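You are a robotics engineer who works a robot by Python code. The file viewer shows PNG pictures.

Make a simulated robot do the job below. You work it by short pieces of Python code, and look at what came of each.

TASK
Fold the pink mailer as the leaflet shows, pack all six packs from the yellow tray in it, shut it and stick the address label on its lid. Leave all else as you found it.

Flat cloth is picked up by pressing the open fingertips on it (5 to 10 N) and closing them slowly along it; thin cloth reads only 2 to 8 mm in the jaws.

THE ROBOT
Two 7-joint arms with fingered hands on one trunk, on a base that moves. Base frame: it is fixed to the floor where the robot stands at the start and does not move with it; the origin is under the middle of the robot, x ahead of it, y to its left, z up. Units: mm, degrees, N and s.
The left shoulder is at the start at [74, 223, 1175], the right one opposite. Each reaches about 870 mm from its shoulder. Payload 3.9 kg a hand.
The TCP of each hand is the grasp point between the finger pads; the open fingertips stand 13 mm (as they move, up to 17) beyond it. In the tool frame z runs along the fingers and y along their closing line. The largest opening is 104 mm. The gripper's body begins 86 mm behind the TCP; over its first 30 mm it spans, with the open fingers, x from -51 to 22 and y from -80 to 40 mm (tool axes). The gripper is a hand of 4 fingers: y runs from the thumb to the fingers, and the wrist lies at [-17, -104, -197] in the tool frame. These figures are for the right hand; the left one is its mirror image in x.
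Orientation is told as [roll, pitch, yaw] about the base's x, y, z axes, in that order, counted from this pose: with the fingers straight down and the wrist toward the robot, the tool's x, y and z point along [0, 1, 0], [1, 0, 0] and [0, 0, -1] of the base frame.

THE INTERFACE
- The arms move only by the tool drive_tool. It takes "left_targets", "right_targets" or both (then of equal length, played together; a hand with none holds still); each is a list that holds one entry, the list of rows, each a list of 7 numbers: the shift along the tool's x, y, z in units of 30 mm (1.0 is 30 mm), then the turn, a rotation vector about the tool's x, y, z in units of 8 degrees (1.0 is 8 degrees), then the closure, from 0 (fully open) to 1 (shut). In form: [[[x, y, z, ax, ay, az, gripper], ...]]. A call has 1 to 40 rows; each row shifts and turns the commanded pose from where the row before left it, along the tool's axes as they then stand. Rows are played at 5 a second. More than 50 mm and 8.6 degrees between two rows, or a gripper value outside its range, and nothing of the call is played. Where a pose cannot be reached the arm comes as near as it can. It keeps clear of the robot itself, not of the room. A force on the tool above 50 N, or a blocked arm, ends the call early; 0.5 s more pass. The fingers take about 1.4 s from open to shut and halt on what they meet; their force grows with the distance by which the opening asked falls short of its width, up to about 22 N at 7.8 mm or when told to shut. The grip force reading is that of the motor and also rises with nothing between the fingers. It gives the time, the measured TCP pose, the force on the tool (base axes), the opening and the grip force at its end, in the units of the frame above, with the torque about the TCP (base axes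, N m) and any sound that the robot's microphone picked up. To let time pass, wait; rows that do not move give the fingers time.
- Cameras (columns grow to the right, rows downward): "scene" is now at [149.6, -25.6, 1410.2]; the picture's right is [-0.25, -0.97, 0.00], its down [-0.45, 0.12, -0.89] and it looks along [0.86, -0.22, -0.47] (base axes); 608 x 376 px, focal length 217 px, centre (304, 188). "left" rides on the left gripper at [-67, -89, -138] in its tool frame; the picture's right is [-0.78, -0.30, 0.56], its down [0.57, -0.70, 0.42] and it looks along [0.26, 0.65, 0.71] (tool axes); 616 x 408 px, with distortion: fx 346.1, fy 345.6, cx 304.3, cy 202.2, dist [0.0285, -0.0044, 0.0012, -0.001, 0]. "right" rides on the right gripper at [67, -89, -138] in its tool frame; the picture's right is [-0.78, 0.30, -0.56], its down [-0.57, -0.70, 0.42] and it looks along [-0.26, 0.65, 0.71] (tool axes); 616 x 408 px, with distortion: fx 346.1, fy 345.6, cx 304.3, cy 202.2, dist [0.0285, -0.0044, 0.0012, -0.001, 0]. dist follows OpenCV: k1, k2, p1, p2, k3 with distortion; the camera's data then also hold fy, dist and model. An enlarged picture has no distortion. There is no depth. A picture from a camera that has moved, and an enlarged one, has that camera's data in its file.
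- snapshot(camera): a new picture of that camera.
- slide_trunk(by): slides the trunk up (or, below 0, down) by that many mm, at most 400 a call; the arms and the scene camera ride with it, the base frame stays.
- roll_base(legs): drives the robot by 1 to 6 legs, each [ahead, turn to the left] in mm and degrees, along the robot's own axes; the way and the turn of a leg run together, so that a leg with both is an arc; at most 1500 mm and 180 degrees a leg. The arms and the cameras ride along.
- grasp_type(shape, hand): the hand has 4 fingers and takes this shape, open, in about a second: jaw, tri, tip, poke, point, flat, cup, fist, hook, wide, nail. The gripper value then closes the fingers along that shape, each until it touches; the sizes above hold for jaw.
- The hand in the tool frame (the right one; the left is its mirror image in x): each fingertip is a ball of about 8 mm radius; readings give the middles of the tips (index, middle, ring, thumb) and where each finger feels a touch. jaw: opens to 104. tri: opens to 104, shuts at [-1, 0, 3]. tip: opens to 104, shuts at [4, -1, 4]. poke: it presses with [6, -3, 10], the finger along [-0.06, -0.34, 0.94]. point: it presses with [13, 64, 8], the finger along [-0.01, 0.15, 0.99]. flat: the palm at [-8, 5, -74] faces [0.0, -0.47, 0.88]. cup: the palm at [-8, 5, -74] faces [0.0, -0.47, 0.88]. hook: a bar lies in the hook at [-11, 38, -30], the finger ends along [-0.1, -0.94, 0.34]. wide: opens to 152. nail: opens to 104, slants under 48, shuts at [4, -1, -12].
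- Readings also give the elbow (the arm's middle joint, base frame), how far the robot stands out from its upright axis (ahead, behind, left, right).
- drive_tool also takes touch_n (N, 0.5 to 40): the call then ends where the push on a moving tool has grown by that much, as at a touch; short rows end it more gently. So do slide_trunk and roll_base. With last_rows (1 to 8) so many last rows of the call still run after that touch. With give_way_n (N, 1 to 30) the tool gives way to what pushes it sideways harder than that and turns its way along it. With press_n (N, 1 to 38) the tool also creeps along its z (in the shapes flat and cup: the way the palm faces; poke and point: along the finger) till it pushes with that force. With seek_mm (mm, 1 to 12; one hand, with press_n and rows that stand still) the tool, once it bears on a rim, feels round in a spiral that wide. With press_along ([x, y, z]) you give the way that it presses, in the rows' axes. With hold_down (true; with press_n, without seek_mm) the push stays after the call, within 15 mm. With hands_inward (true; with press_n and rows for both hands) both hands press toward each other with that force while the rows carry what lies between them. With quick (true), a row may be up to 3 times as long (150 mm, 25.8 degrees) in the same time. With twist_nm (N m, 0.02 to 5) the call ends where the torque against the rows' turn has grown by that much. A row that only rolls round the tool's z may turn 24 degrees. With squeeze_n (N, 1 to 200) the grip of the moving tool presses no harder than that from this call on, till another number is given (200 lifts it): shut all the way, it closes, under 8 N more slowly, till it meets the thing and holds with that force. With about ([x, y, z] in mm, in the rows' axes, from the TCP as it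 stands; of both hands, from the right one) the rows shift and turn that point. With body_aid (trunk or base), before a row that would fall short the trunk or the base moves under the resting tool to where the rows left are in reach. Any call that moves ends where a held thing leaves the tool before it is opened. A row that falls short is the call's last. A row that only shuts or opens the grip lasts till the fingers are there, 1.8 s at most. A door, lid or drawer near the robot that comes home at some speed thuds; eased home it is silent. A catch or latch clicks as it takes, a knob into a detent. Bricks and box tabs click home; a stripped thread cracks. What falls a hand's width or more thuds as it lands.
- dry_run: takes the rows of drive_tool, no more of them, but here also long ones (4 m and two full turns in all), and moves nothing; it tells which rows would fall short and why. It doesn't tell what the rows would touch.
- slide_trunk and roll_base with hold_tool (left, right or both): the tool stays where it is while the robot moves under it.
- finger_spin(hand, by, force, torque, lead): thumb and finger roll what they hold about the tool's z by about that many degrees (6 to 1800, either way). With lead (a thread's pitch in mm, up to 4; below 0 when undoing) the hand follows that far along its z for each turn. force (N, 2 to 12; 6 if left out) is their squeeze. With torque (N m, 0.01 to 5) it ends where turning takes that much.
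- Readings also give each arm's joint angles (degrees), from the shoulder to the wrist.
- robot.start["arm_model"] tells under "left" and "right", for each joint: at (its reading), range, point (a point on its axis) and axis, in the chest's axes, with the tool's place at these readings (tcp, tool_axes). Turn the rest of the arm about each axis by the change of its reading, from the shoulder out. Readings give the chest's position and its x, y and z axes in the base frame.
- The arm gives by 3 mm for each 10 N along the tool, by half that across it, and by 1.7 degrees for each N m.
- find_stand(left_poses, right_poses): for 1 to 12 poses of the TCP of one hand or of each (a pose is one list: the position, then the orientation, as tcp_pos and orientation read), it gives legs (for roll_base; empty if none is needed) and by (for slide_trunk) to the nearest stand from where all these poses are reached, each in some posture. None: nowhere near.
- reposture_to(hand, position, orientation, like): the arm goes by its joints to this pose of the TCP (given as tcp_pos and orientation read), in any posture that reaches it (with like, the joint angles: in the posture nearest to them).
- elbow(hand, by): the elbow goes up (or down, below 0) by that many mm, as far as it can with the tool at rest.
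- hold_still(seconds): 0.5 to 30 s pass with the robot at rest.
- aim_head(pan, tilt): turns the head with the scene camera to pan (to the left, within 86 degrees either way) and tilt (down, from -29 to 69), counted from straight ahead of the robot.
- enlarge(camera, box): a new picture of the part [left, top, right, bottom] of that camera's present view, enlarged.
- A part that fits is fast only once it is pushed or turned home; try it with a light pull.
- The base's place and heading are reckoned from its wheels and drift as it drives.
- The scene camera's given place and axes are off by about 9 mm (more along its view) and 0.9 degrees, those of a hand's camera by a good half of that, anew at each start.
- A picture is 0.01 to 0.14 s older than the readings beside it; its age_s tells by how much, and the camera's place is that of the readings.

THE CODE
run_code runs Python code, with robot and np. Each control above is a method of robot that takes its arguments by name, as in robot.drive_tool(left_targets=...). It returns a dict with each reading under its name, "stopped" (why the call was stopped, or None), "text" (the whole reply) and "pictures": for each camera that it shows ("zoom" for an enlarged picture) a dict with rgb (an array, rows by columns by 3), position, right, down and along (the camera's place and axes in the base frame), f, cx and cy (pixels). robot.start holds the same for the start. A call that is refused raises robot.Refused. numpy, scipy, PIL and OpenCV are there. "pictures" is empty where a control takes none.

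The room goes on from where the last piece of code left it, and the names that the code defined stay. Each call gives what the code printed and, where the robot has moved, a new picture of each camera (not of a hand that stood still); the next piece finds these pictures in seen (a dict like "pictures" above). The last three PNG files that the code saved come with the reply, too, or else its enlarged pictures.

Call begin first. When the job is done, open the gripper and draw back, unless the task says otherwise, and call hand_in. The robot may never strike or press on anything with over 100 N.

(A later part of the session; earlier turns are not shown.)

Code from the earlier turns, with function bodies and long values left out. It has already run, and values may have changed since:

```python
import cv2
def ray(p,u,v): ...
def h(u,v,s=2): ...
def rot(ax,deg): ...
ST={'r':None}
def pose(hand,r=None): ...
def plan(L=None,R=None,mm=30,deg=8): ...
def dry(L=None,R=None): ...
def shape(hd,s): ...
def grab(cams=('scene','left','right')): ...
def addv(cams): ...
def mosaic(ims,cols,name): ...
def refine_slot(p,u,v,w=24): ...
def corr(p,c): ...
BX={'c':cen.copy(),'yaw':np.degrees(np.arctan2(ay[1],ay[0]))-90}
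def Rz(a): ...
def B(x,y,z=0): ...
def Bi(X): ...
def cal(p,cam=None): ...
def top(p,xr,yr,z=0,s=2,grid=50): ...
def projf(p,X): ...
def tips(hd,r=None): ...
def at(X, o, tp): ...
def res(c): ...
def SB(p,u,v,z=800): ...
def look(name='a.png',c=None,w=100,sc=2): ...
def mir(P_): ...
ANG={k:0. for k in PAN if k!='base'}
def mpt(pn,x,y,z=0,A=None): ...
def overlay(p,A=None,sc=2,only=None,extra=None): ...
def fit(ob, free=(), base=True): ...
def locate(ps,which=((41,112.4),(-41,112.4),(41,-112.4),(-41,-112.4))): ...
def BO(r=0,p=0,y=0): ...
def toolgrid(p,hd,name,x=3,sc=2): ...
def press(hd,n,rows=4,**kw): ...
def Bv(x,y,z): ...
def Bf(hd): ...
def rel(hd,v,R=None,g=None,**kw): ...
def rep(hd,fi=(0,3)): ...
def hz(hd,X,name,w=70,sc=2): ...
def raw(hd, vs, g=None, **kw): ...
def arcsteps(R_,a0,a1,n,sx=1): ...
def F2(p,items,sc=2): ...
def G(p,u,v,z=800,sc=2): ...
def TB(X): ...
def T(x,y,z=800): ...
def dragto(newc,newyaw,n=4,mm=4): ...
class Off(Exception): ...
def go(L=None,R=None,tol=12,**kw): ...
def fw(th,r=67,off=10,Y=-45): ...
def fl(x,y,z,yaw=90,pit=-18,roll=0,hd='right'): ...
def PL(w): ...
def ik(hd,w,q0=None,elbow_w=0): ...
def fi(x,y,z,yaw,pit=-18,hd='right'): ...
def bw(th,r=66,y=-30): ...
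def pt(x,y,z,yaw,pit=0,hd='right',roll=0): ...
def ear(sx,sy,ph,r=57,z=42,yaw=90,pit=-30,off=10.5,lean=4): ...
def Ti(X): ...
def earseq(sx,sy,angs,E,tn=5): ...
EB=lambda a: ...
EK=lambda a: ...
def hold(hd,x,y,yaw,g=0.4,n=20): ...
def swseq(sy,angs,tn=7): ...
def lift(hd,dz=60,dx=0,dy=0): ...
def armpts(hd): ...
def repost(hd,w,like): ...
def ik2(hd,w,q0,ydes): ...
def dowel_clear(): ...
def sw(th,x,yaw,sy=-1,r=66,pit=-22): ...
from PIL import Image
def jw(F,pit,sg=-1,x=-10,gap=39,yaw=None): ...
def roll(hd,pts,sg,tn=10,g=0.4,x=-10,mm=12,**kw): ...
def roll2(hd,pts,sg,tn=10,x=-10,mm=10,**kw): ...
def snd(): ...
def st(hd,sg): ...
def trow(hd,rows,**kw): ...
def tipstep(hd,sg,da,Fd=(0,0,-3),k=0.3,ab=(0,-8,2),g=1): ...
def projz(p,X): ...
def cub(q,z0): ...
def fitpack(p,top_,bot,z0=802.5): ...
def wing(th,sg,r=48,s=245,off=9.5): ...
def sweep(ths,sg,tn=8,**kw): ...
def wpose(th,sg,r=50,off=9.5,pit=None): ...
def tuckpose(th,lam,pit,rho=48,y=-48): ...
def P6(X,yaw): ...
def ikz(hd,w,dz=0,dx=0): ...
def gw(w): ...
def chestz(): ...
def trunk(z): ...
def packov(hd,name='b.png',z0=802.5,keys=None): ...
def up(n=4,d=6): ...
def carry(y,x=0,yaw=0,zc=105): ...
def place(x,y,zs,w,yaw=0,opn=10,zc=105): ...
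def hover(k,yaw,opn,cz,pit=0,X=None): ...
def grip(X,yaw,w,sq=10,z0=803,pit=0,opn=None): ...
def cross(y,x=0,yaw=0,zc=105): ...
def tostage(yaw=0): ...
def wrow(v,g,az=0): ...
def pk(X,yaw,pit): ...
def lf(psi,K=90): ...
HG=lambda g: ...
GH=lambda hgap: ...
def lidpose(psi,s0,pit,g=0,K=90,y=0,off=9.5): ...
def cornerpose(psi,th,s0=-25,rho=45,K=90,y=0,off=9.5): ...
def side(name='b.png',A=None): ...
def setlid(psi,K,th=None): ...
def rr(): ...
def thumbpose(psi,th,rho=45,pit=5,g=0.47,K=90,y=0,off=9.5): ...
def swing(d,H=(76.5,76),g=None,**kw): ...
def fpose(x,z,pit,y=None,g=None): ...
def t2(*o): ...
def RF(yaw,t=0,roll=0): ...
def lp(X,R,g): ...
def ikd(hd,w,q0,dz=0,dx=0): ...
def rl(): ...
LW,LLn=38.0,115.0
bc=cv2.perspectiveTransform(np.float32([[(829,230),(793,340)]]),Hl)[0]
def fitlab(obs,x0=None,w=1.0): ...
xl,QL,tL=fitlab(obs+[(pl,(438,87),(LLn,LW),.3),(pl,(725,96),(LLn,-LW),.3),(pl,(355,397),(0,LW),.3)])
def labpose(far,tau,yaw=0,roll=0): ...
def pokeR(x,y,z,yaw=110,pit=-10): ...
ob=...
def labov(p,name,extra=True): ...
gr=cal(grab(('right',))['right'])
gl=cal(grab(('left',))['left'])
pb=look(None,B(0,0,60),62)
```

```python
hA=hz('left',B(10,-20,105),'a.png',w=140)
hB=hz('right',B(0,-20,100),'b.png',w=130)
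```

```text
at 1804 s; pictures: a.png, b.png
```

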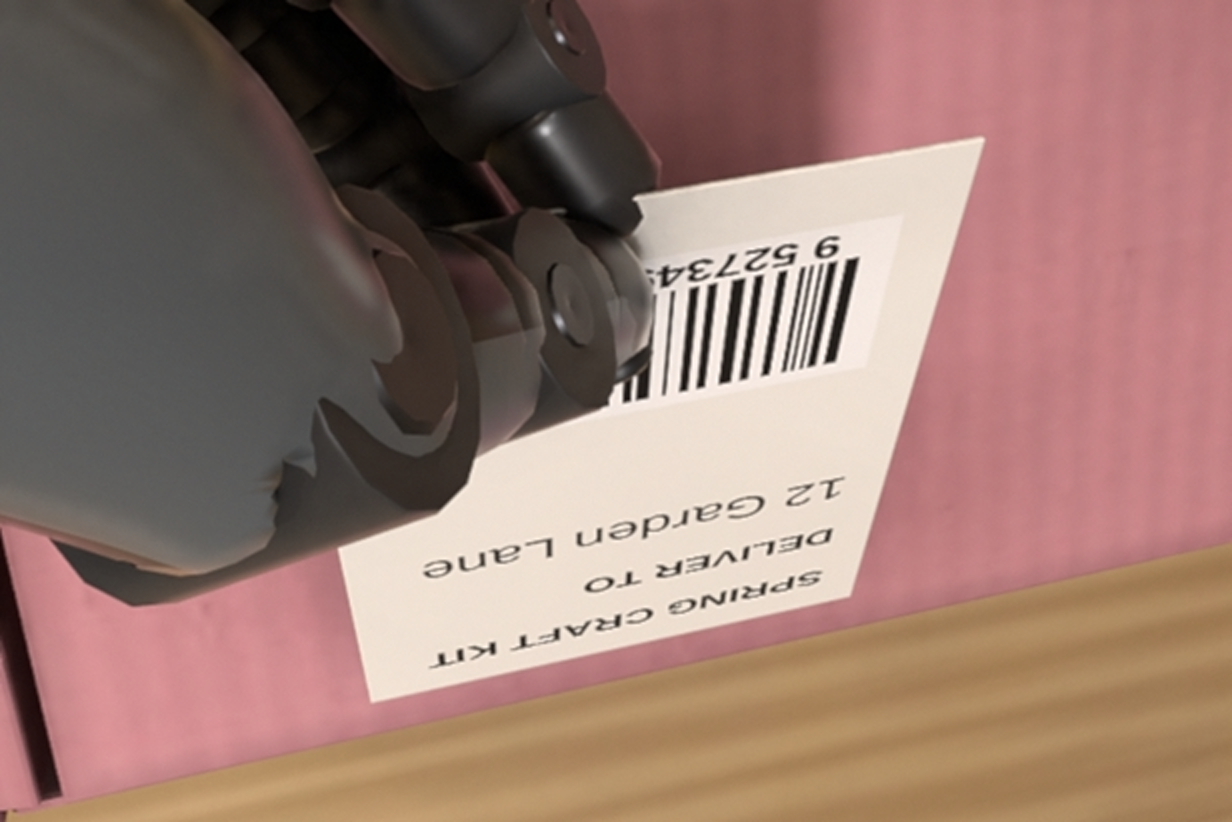

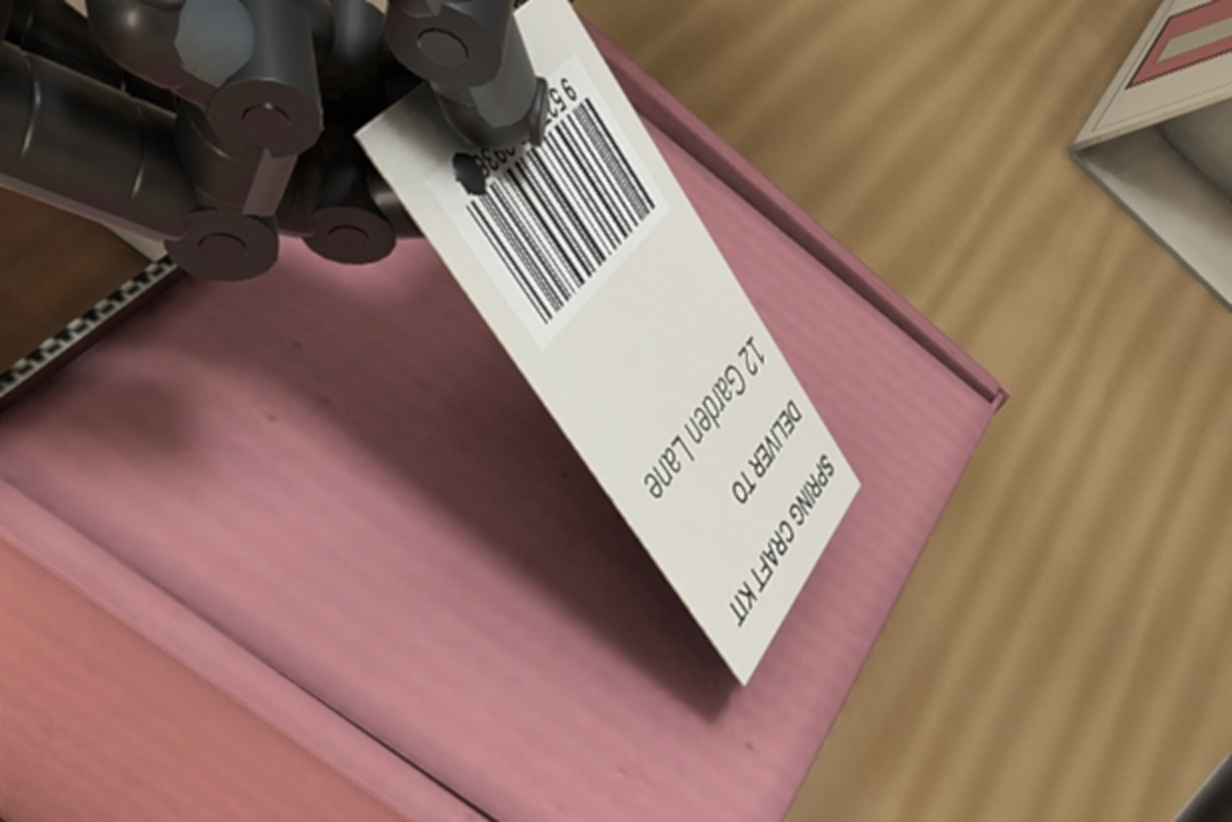

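```python
obs=[(hA,(984,138),(0,LW),1),(hA,(850,596),(LLn,LW),1),(hA,(371,702),(LLn,-LW),1),(hA,(859,258),bc[0],1),(hA,(837,362),bc[1],1),
     (hB,(355,135),(0,-LW),1),(hB,(861,485),(LLn,LW),1),(hB,(744,686),(LLn,-LW),1),(hB,(590,98),bc[0],1),(hB,(655,205),bc[1],1),(pb,(772,217),(LLn,-LW),1)]
xl,QL,tL=fitlab(obs,xl,w=0.3)
print(labov(gr,'b.png'))
for nm,o in (('farL',[(hA,850,596),(hB,861,485)]),('farR',[(hA,371,702),(hB,744,686)]),('bc0',[(hA,859,258),(hB,590,98)]),('spot',[(hA,207,600),(hB,750,745)])):
    X,e=t2(*o); print(nm,np.round(Bi(X),1),e)
print('hinge by left',Bi(G(hA,62,797,879)),Bi(G(hA,1230,541,879)),'by right',Bi(G(hB,995,412,879)),Bi(G(hB,782,820,879)))
print([np.round(Bi(t),1) for t in tips('left')])
```

```text
res [-1.  -0.9 -0.7  0.1 -0.7 -2.6 -2.  -0.5  0.9 -0.9  0.9 -1.5  1.9 -0.   1.3  0.4  1.1 -0.6  3.  -0.6  0.3 -2.4 -0.3]
pinch in label [ 8.4 -8.9 -1.1] world rpy [ 1.1 23.1 -6.6]
[array([-51. , -59.1, 135.5]), array([-51.1,  16.9, 136.8]), array([54.7, 17.8, 91.8]), array([ 54.8, -58.2,  90.4])]
farL [54.4 17.7 91.6] [0.5, 0.5]
farR [ 54.6 -58.4  91. ] [0.6, 0.6]
bc0 [-33.5   5.5 128.8] [0.4, 0.4]
spot [ 52.3 -75.7  83.1] [12.4, 12.4]
hinge by left [  74.9 -108.1   77. ] [77.2 96.7 77. ] by right [ 77.7 103.2  77. ] [ 76.7 -68.8  77. ]
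[array([-49.8, -24.5, 128.5]), array([-38.8, -37.2, 123.7]), array([-69. , -94. , 155.6]), array([-39.9, -28.5, 137.8])]
at 1804 s; pictures: b.png
```

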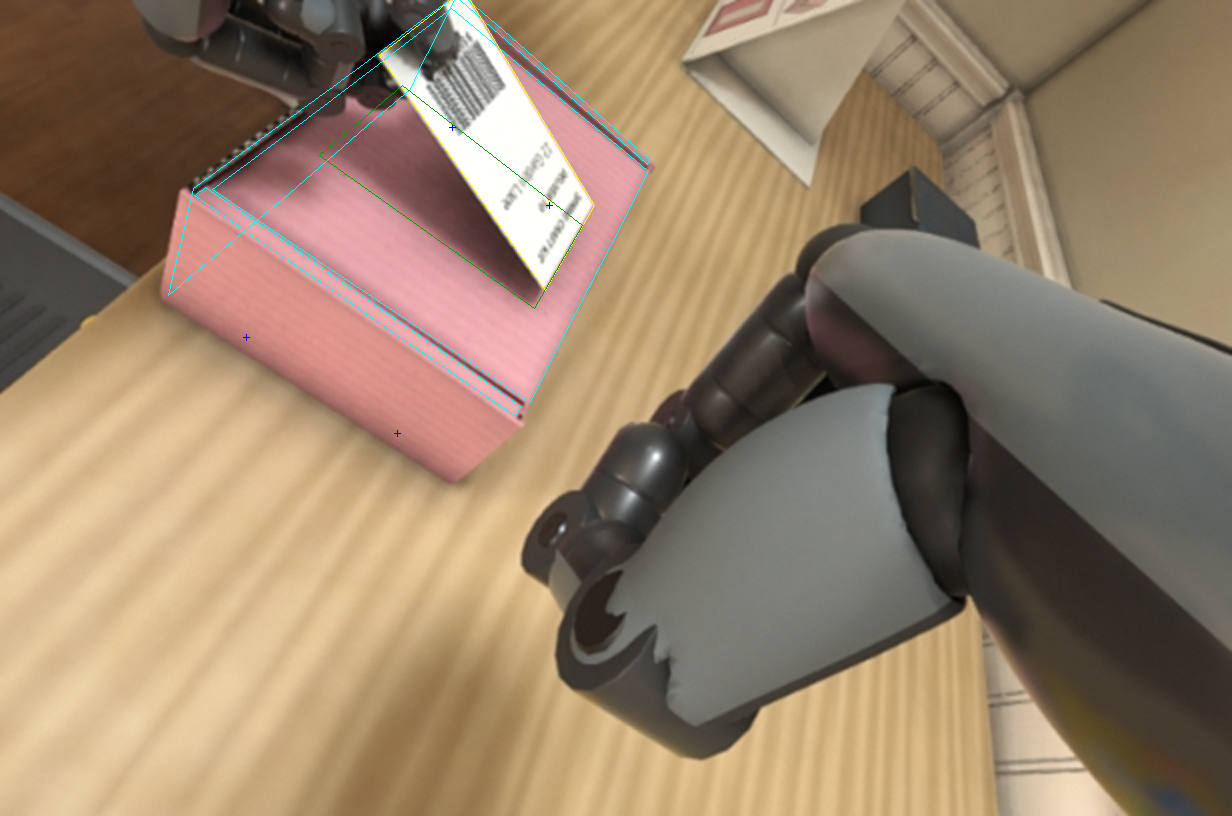

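```python
def onY(p,u,v,y):
    o,d=ray(p,*h(u,v,2)); o=Bi(o); d=Rz(BX['yaw']).T@d; return o+d*(y-o[1])/d[1]
for y in (-50,-65,-80,-95): print(y,np.round(onY(hB,225,282,y)),np.round(onY(hB,350,264,y)))
go(L=[labpose((56,-20.2,84),21,yaw=-0.4)],mm=2,deg=1,pad=3,quiet=True,touch_n=2); rl()
hA=hz('left',B(10,-20,95),'a.png',w=140)
hB=hz('right',B(0,-20,90),'b.png',w=130)
print(labov(hA,'a.png'),labov(hB,'b.png'))
```

```text
-50 [-64. -50.  84.] [-46. -50. 106.]
-65 [-59. -65.  98.] [-42. -65. 118.]
-80 [-54. -80. 111.] [-38. -80. 131.]
-95 [-49. -95. 125.] [-34. -95. 143.]
tcp [911.7 140.6 922.9] F [-0.01, 0.16, 0.06] w 1.4 ff 10.2 [[-6.7, 0.0, 2.2], [11.3, -0.2, 2.7], None, [-1.2, -1.1, 1.2]]  []
[array([-52.2, -59.7, 124. ]), array([-51.9,  16.3, 124.1]), array([55.5, 15.9, 82.9]), array([ 55.2, -60.1,  82.8])] [array([-52.2, -59.7, 124. ]), array([-51.9,  16.3, 124.1]), array([55.5, 15.9, 82.9]), array([ 55.2, -60.1,  82.8])]
at 1806 s; pictures: scene, left, a.png, b.png
```

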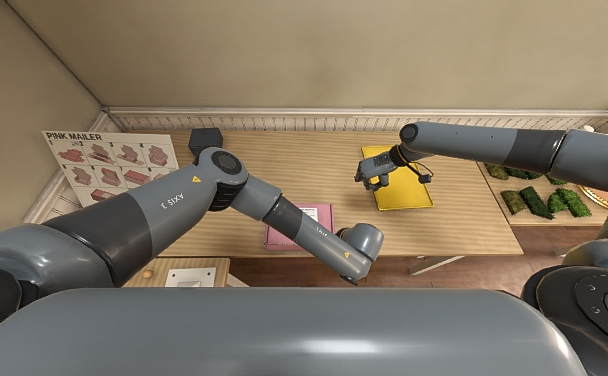

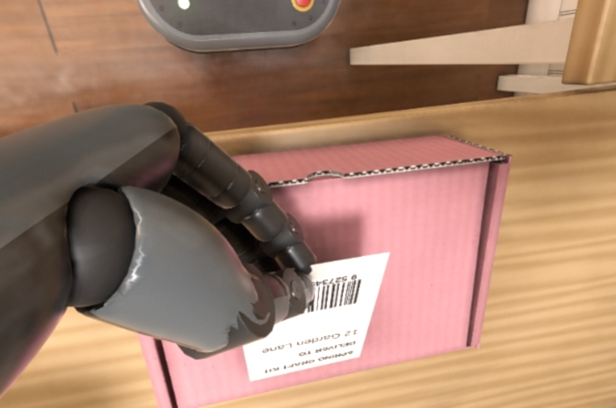

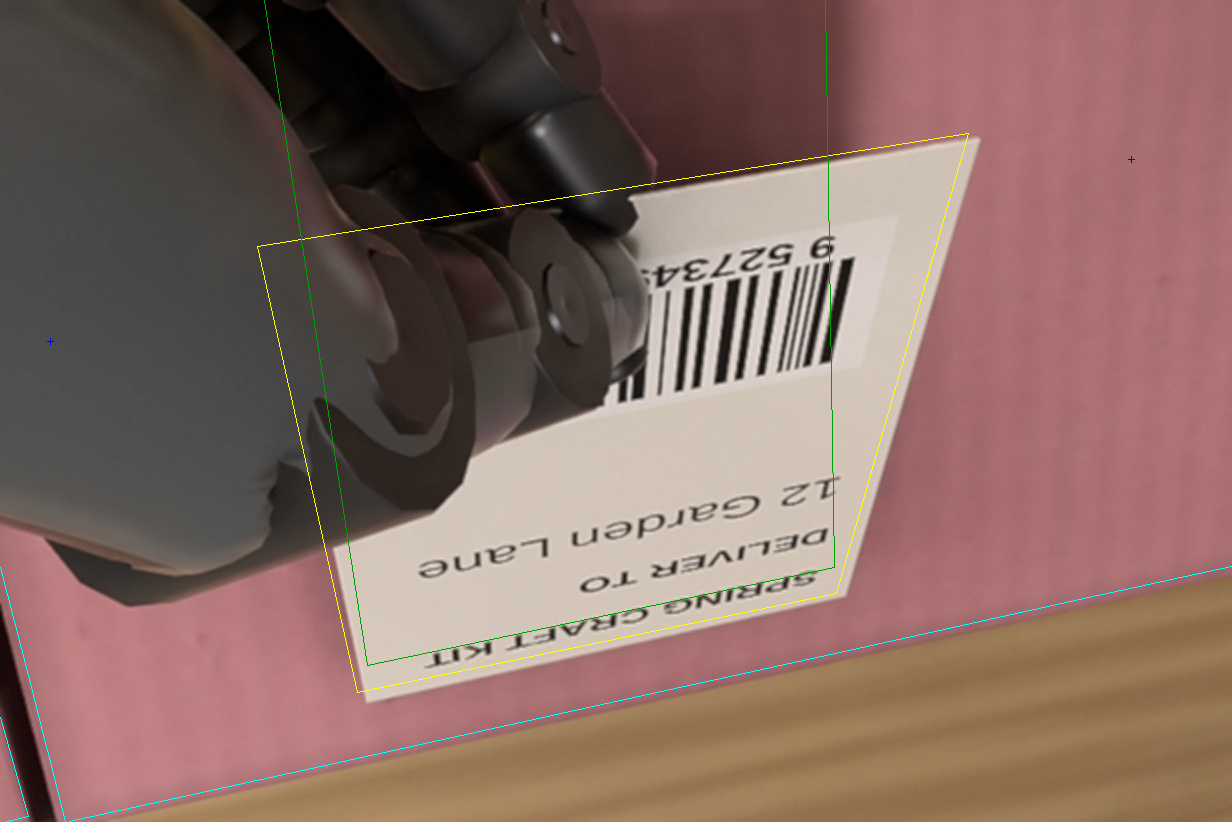

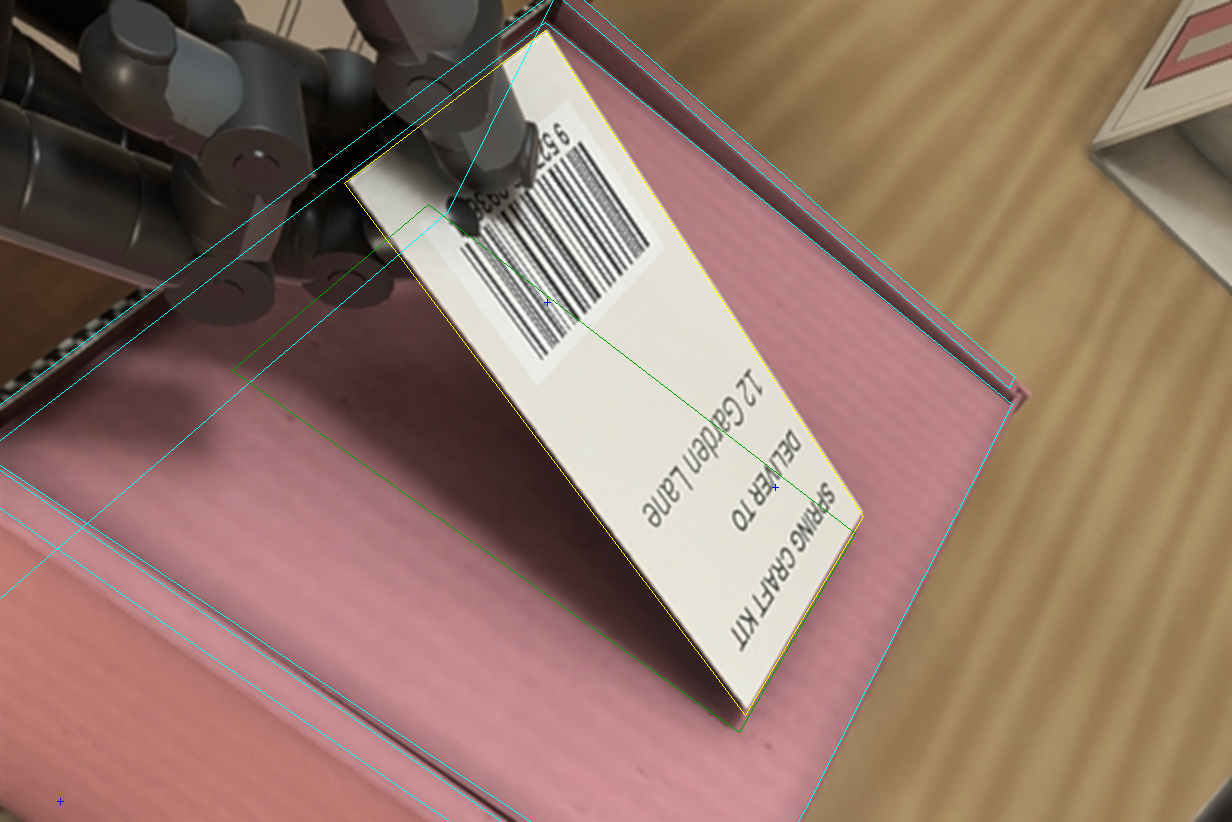

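```python
go(L=[labpose((56,-20,80),16,yaw=-0.4)],mm=1.5,deg=1,pad=3,quiet=True,touch_n=2); rl()
hA=hz('left',B(10,-20,95),None,w=140); hB=hz('right',B(0,-20,90),None,w=130)
print(labov(hA,'a.png',False),labov(hB,'b.png',False)[0])
```

```text
tcp [910.3 143.8 911.9] F [0.43, 0.08, 0.73] w 1.3 ff 9.8 [[-7.2, -0.5, 2.2], [11.0, 0.1, 3.0], None, [-1.1, -0.9, 1.4]]  []
[array([-54.4, -56.7, 112.5]), array([-53.7,  19.3, 112.5]), array([57.1, 18.3, 81.5]), array([ 56.4, -57.7,  81.6])] [-54.4 -56.7 112.5]
at 1808 s; pictures: scene, left, a.png, b.png
```

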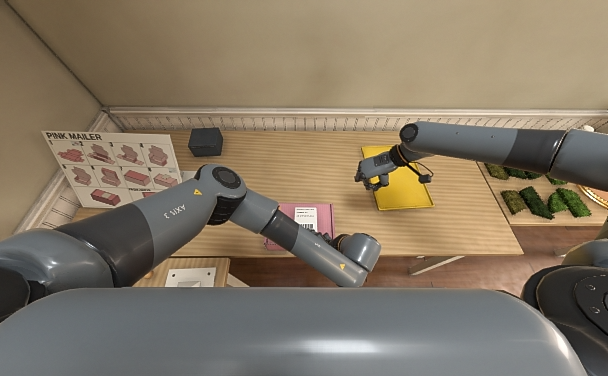

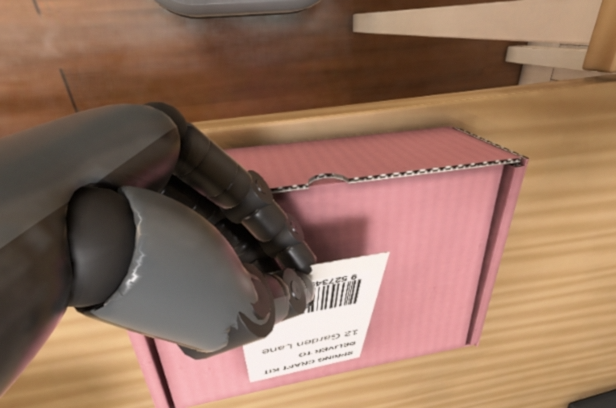

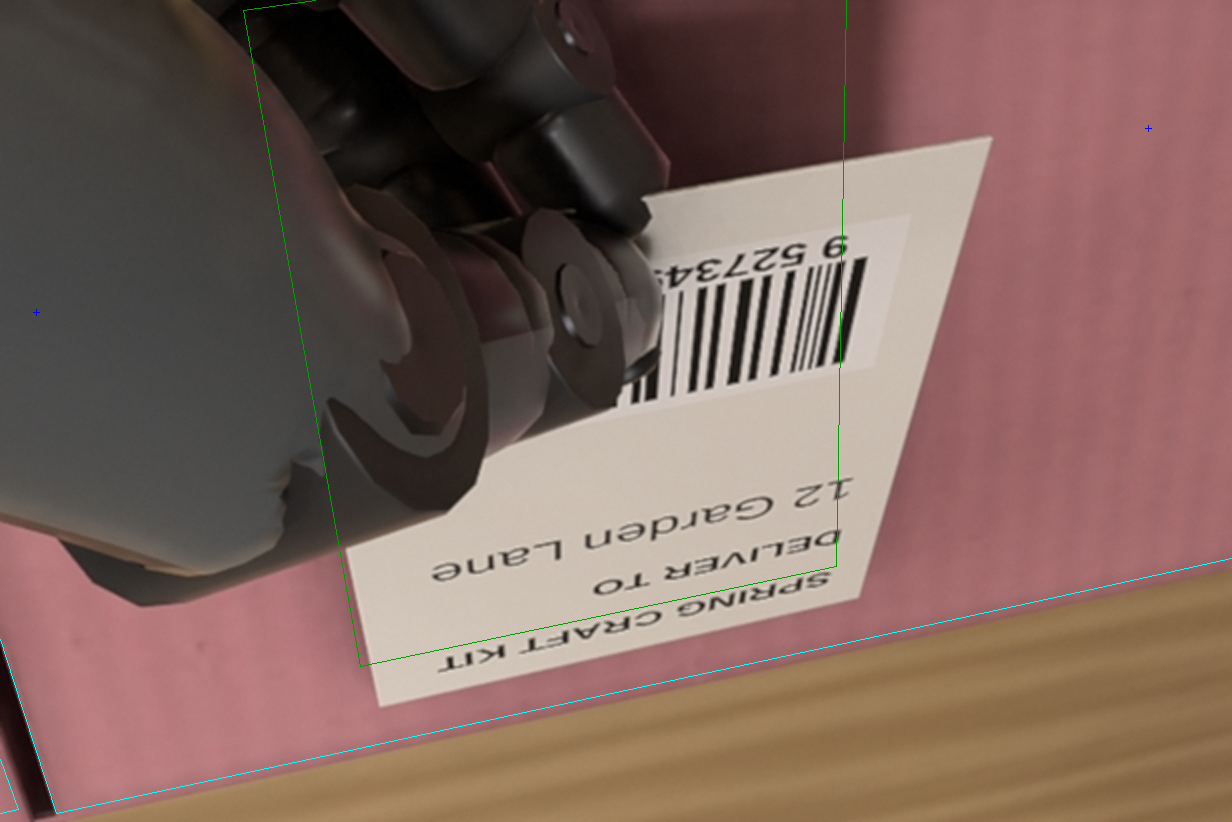

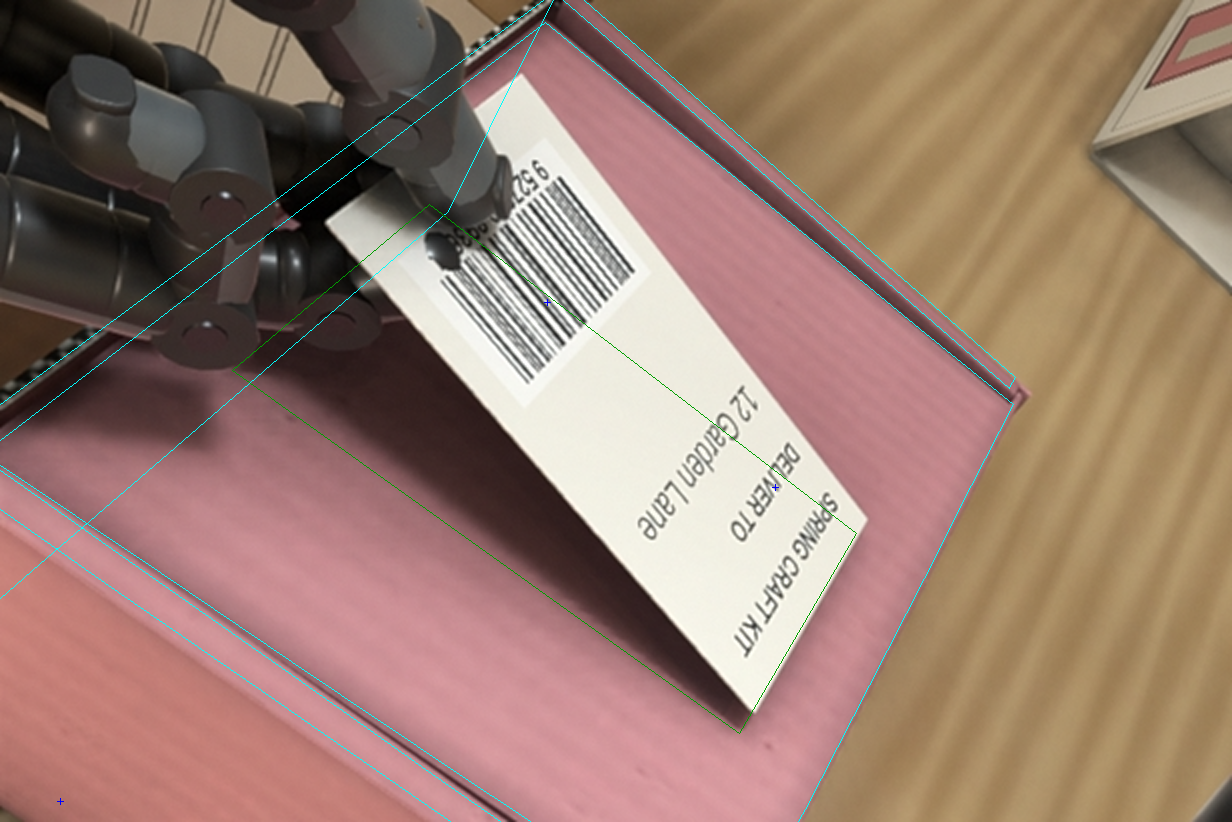

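```python
E=[]
for nm,o in (('farL',[(hA,860,598),(hB,868,520)]),('farR',[(hA,380,707),(hB,752,713)]),('nearL',[(hA,992,137),(hB,522,73)])):
    X,e=t2(*o); E.append(Bi(X)); print(nm,np.round(Bi(X),1),e)
m=(E[0]+E[1])/2; d=np.array([56.2,-20.2,77.0])-m; print(d)
n=5
raw('left',[tuple(d/n)]*n+[(0,0,0)]*4,touch_n=2.5); rl()
hA=hz('left',B(10,-20,95),None,w=140); hB=hz('right',B(0,-20,90),None,w=130)
print(labov(hA,'a.png',False),labov(hB,'b.png',False)[0])
```

```text
farL [57.7 19.6 81.3] [0.9, 0.9]
farR [ 57.  -56.7  82.7] [1.3, 1.3]
nearL [-52.6  20.2 111.7] [0.8, 0.8]
[-1.2 -1.6 -5. ]
tcp [910.5 143.7 911.8] F [0.7, 0.2, 2.2] w 1.4 ff 9.5 [[-6.3, -0.2, 1.5], [10.8, 0.2, 3.7], None, [-1.9, -1.4, 2.2]] stopped in row 2 (left hand): the force on the tool changed by as much []
[array([-54.2, -56.8, 112.5]), array([-53.5,  19.2, 112.3]), array([57.2, 18.2, 81.2]), array([ 56.6, -57.8,  81.4])] [-54.2 -56.8 112.5]
at 1809 s; pictures: scene, a.png, b.png
```

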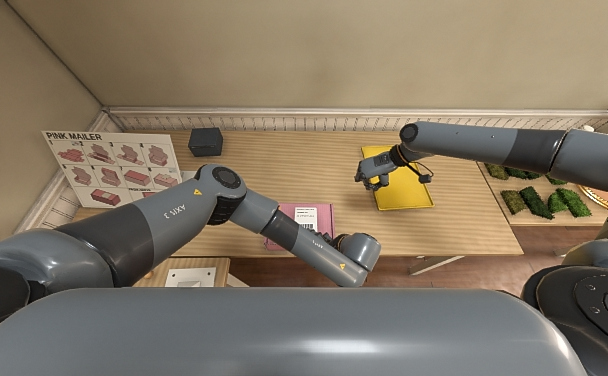

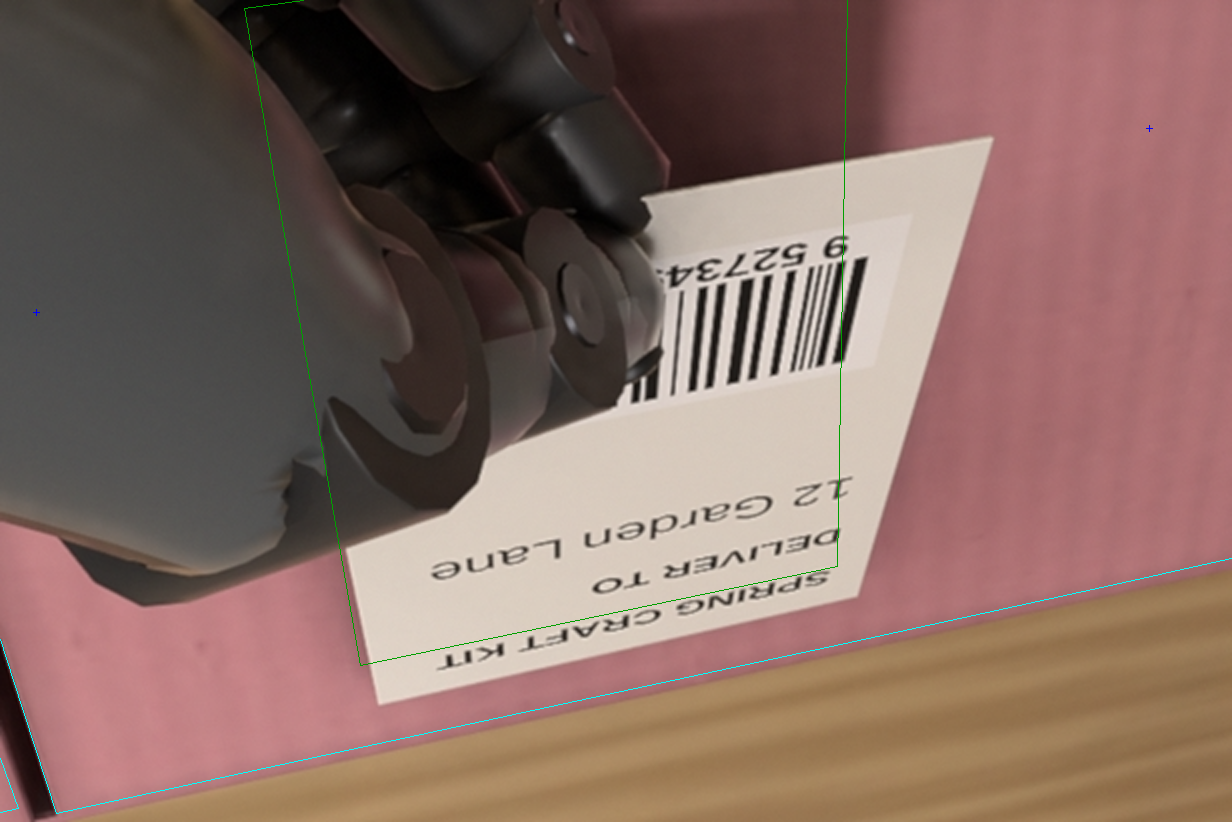

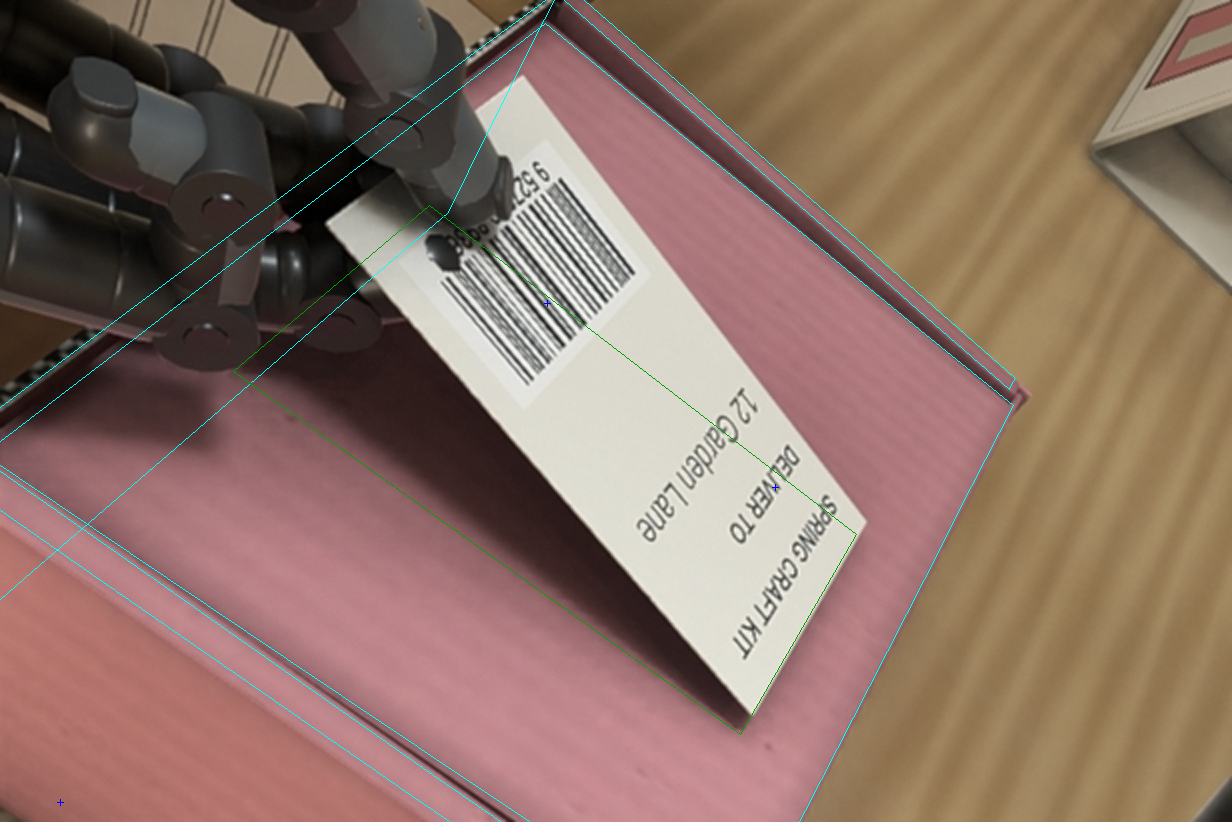

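```python
P,R=pose('left'); Fm=B(57,-18.6,81.3); Q=rot(Bv(0,1,0),5.5)
go(L=[(Fm+Q@(P-Fm),Q@R,1)],mm=2,deg=1,pad=3,quiet=True); rl()
hA=hz('left',B(10,-20,95),None,w=140); hB=hz('right',B(0,-20,90),None,w=130)
raw('left',[(-0.2,-0.3,-0.9)]*5+[(0,0,0)]*4,touch_n=2.0); rl()
hA=hz('left',B(10,-20,95),None,w=140); hB=hz('right',B(0,-20,90),None,w=130)
print(labov(hA,'a.png',False),labov(hB,'b.png',False)[0])
```

```text
tcp [914.1 143.4 921.5] F [0.24, -0.04, 0.11] w 1.6 ff 9.7 [[-7.1, -0.1, 3.0], [12.2, 1.2, 2.9], None, [-0.6, -0.4, 2.1]]  []
tcp [911.7 140.8 918.8] F [-0.29, 0.04, 0.0] w 1.6 ff 9.5 [[-7.3, -0.7, 1.7], [12.6, 0.5, 2.6], None, [-1.0, 0.5, 2.9]]  []
[array([-52.3, -59.5, 120.1]), array([-51.7,  16.5, 119.7]), array([55.5, 15.4, 78.3]), array([ 54.9, -60.6,  78.7])] [-52.3 -59.5 120.1]
at 1813 s; pictures: scene, left, a.png, b.png
```

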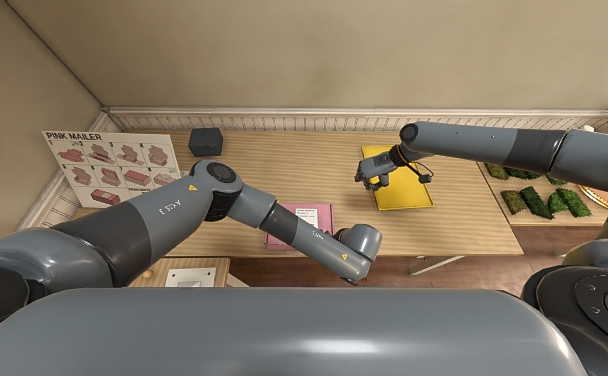

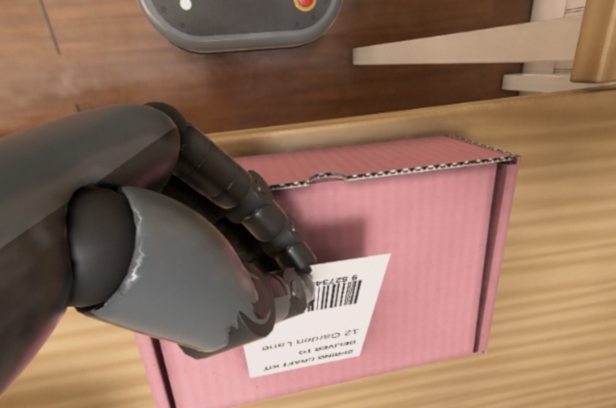

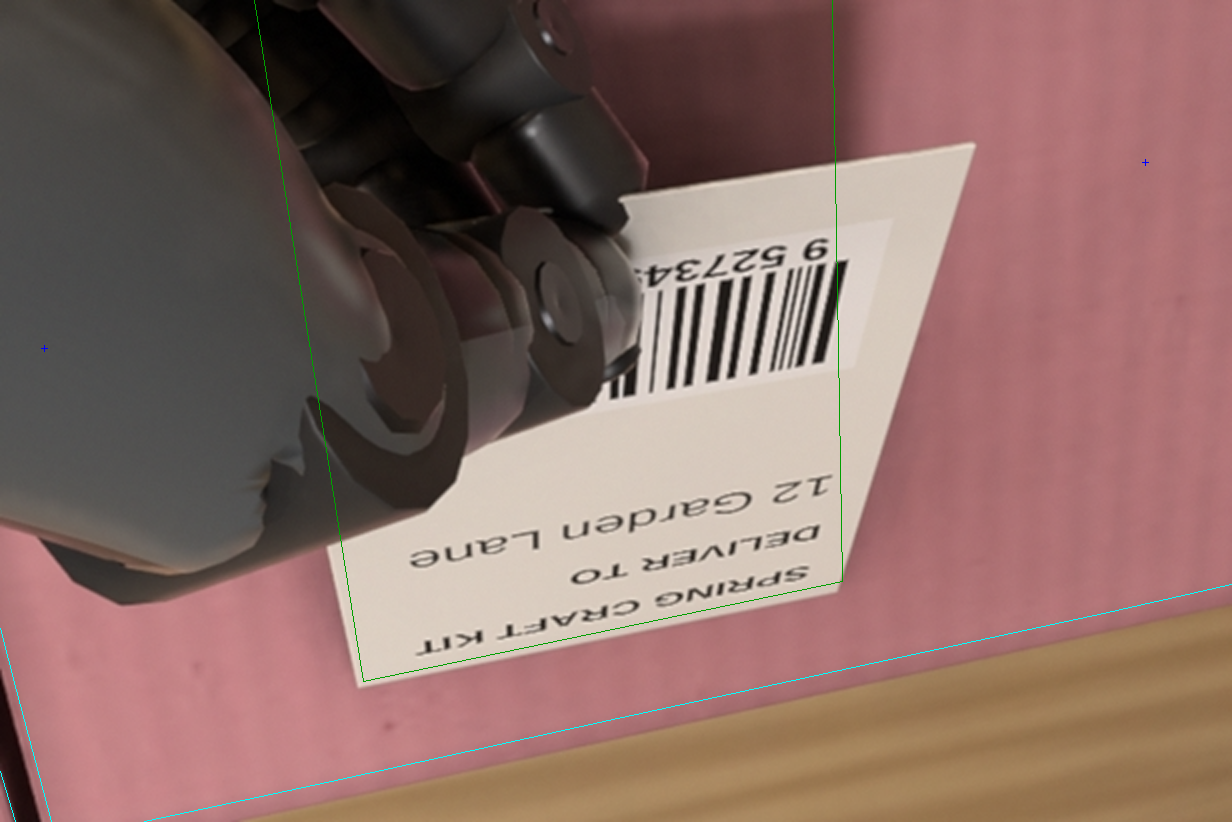

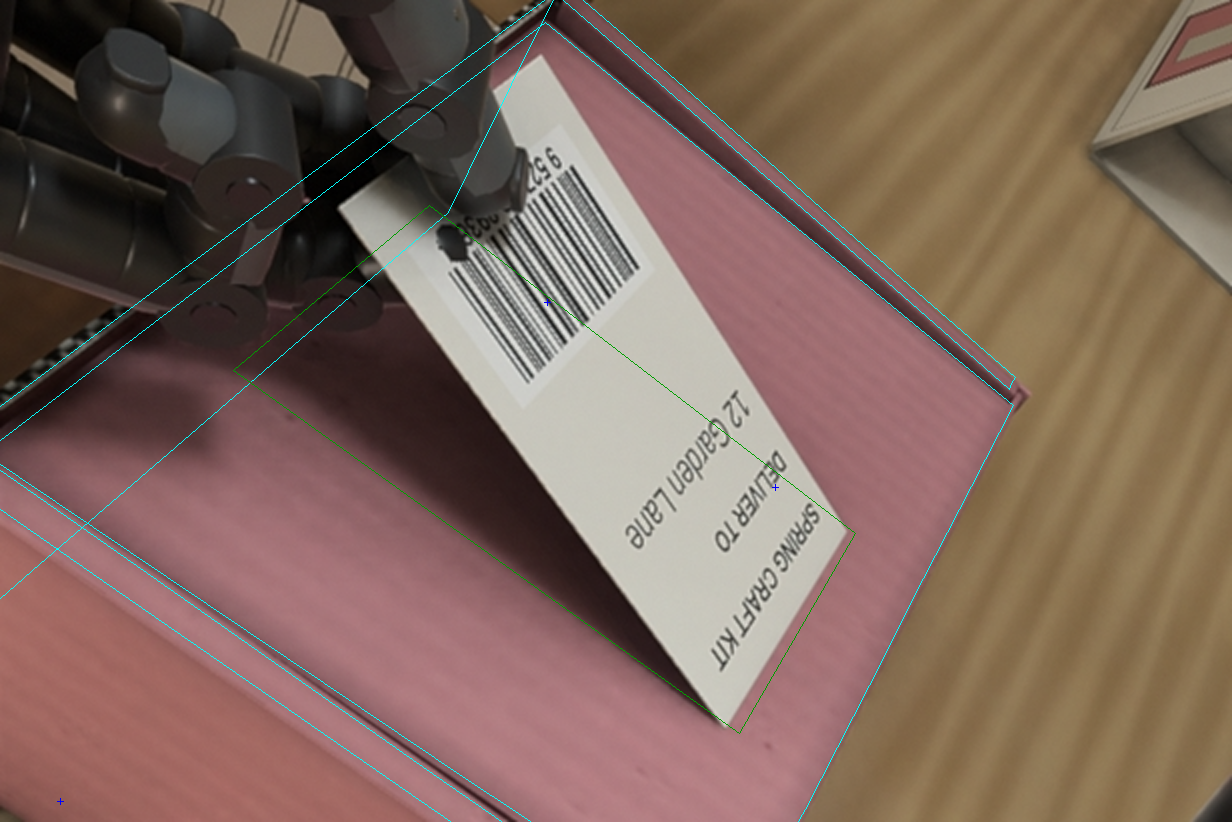

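```python
E=[]
for nm,o in (('farL',[(hA,838,591),(hB,849,530)]),('farR',[(hA,358,688),(hB,724,727)]),('nearL',[(hA,975,143),(hB,542,55)]),('spot',[(hA,389,727),(hB,768,745)])):
    X,e=t2(*o); E.append(Bi(X)); print(nm,np.round(Bi(X),1),e)
print('hinge by left',Bi(G(hA,235,821,879.5)),Bi(G(hA,1231,607,879.5)),'by right',Bi(G(hB,1012,412,879.5)),Bi(G(hB,800,820,879.5)))
```

```text
farL [55.6 15.9 78.3] [0.9, 0.9]
farR [ 54.4 -60.   78.1] [1.5, 1.5]
nearL [-49.9  16.7 120.1] [1.0, 1.0]
spot [ 64.  -56.3  77.8] [1.4, 1.4]
hinge by left [ 78.8 -81.   77.5] [79.9 87.7 77.5] by right [ 76.9 101.8  77.5] [ 76.3 -69.3  77.5]
at 1813 s; pictures: none, as the robot has not moved
```

```python
raw('left',[(0,0,1),(0.7,0.6,0.5),(0.7,0.6,0),(0.7,0.6,0),(0,0,-0.7),(0,0,-0.8)]+[(0,0,0)]*4); rl()
hA=hz('left',B(10,-20,95),None,w=140); hB=hz('right',B(0,-20,90),None,w=130)
print(labov(hA,'a.png',False),labov(hB,'b.png',False)[0])
def pokeR(x,y,z,yaw=90,pit=0):
    R=BO(0,pit,yaw); c=np.array(ST['r']['right_fingertips'][0]); return (B(x,y,z+8)-R@c,R,0)
r=dry(R=[pokeR(75,-100,140),pokeR(50,-20,120),pokeR(47,-20,81)])
print(ST['r']['right_fingertips'])
```

```text
tcp [916.  143.4 917.8] F [0.12, 0.1, -0.05] w 1.6 ff 10.0 [[-6.4, 0.4, 2.0], [11.1, -0.8, 3.5], None, [-1.1, -0.2, 1.4]]  []
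[array([-48.4, -56.4, 119.1]), array([-47.8,  19.6, 118.7]), array([59.5, 18.5, 77.3]), array([ 58.9, -57.5,  77.7])] [-48.4 -56.4 119.1]
every row is in reach
right fingertips at the last pose, as now bent (base frame): [[1006.0, 142.0, 890.0], [1023.0, 146.0, 935.0], [1042.0, 140.0, 943.0], [996.0, 151.0, 924.0]]
[[6.2, -8.8, -1.9], [-11.1, -3.1, -45.8], [-29.5, -6.6, -53.9], [16.6, -2.6, -34.7]]
at 1815 s; pictures: scene, a.png, b.png
```

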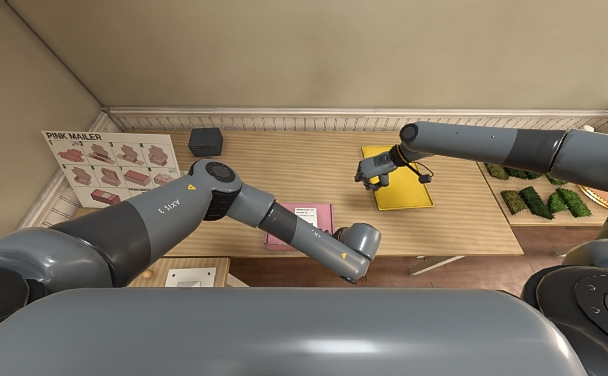

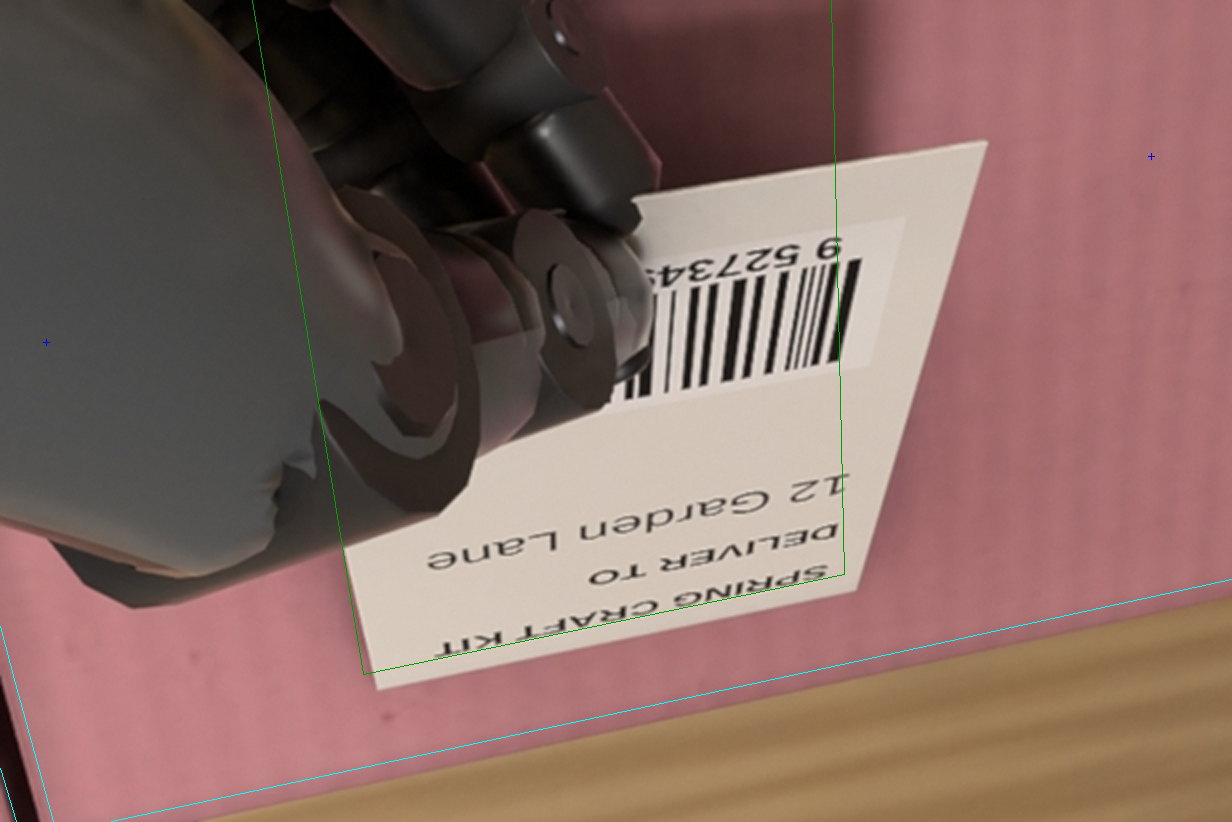

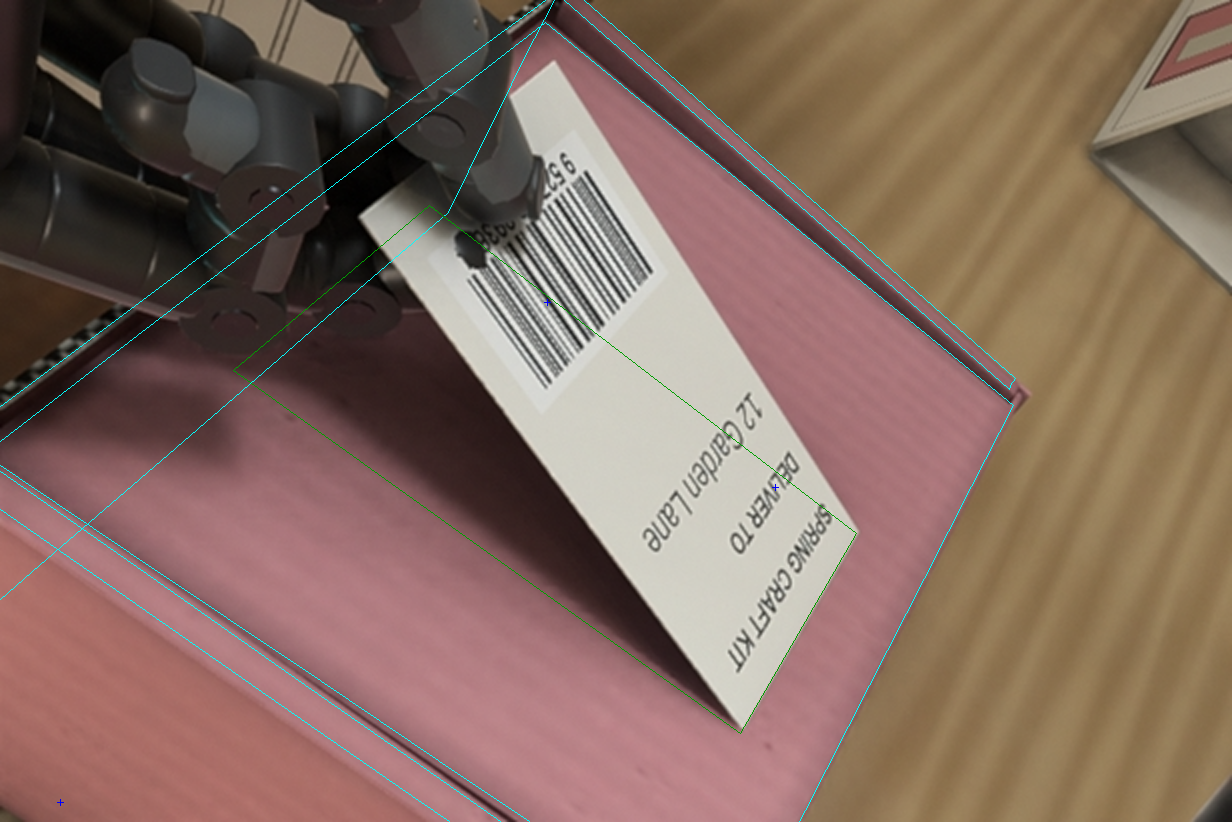

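```python
go(R=[pokeR(80,-100,140),pokeR(52,-20,115)],mm=12,pad=2,quiet=True,touch_n=4); rr()
go(R=[pokeR(49,-20,92)],mm=3,pad=3,quiet=True,touch_n=2); rr(); print(np.round(Bi(tips('right')[0]),1))
hA=hz('left',B(30,-20,95),None,w=140); labov(hA,'a.png',False)
```

```text
tcp [ 59.   -9.7 121.3] F [ 0.3  0.3 -0.1] w 0.0 ff 0.2 None  []
tcp [ 54.6 -10.9  97. ] F [-0.   0.4  0.3] w 0.0 ff 0.0 None  []
[ 48.3 -19.7  98.9]
at 1827 s; pictures: scene, right, a.png
```

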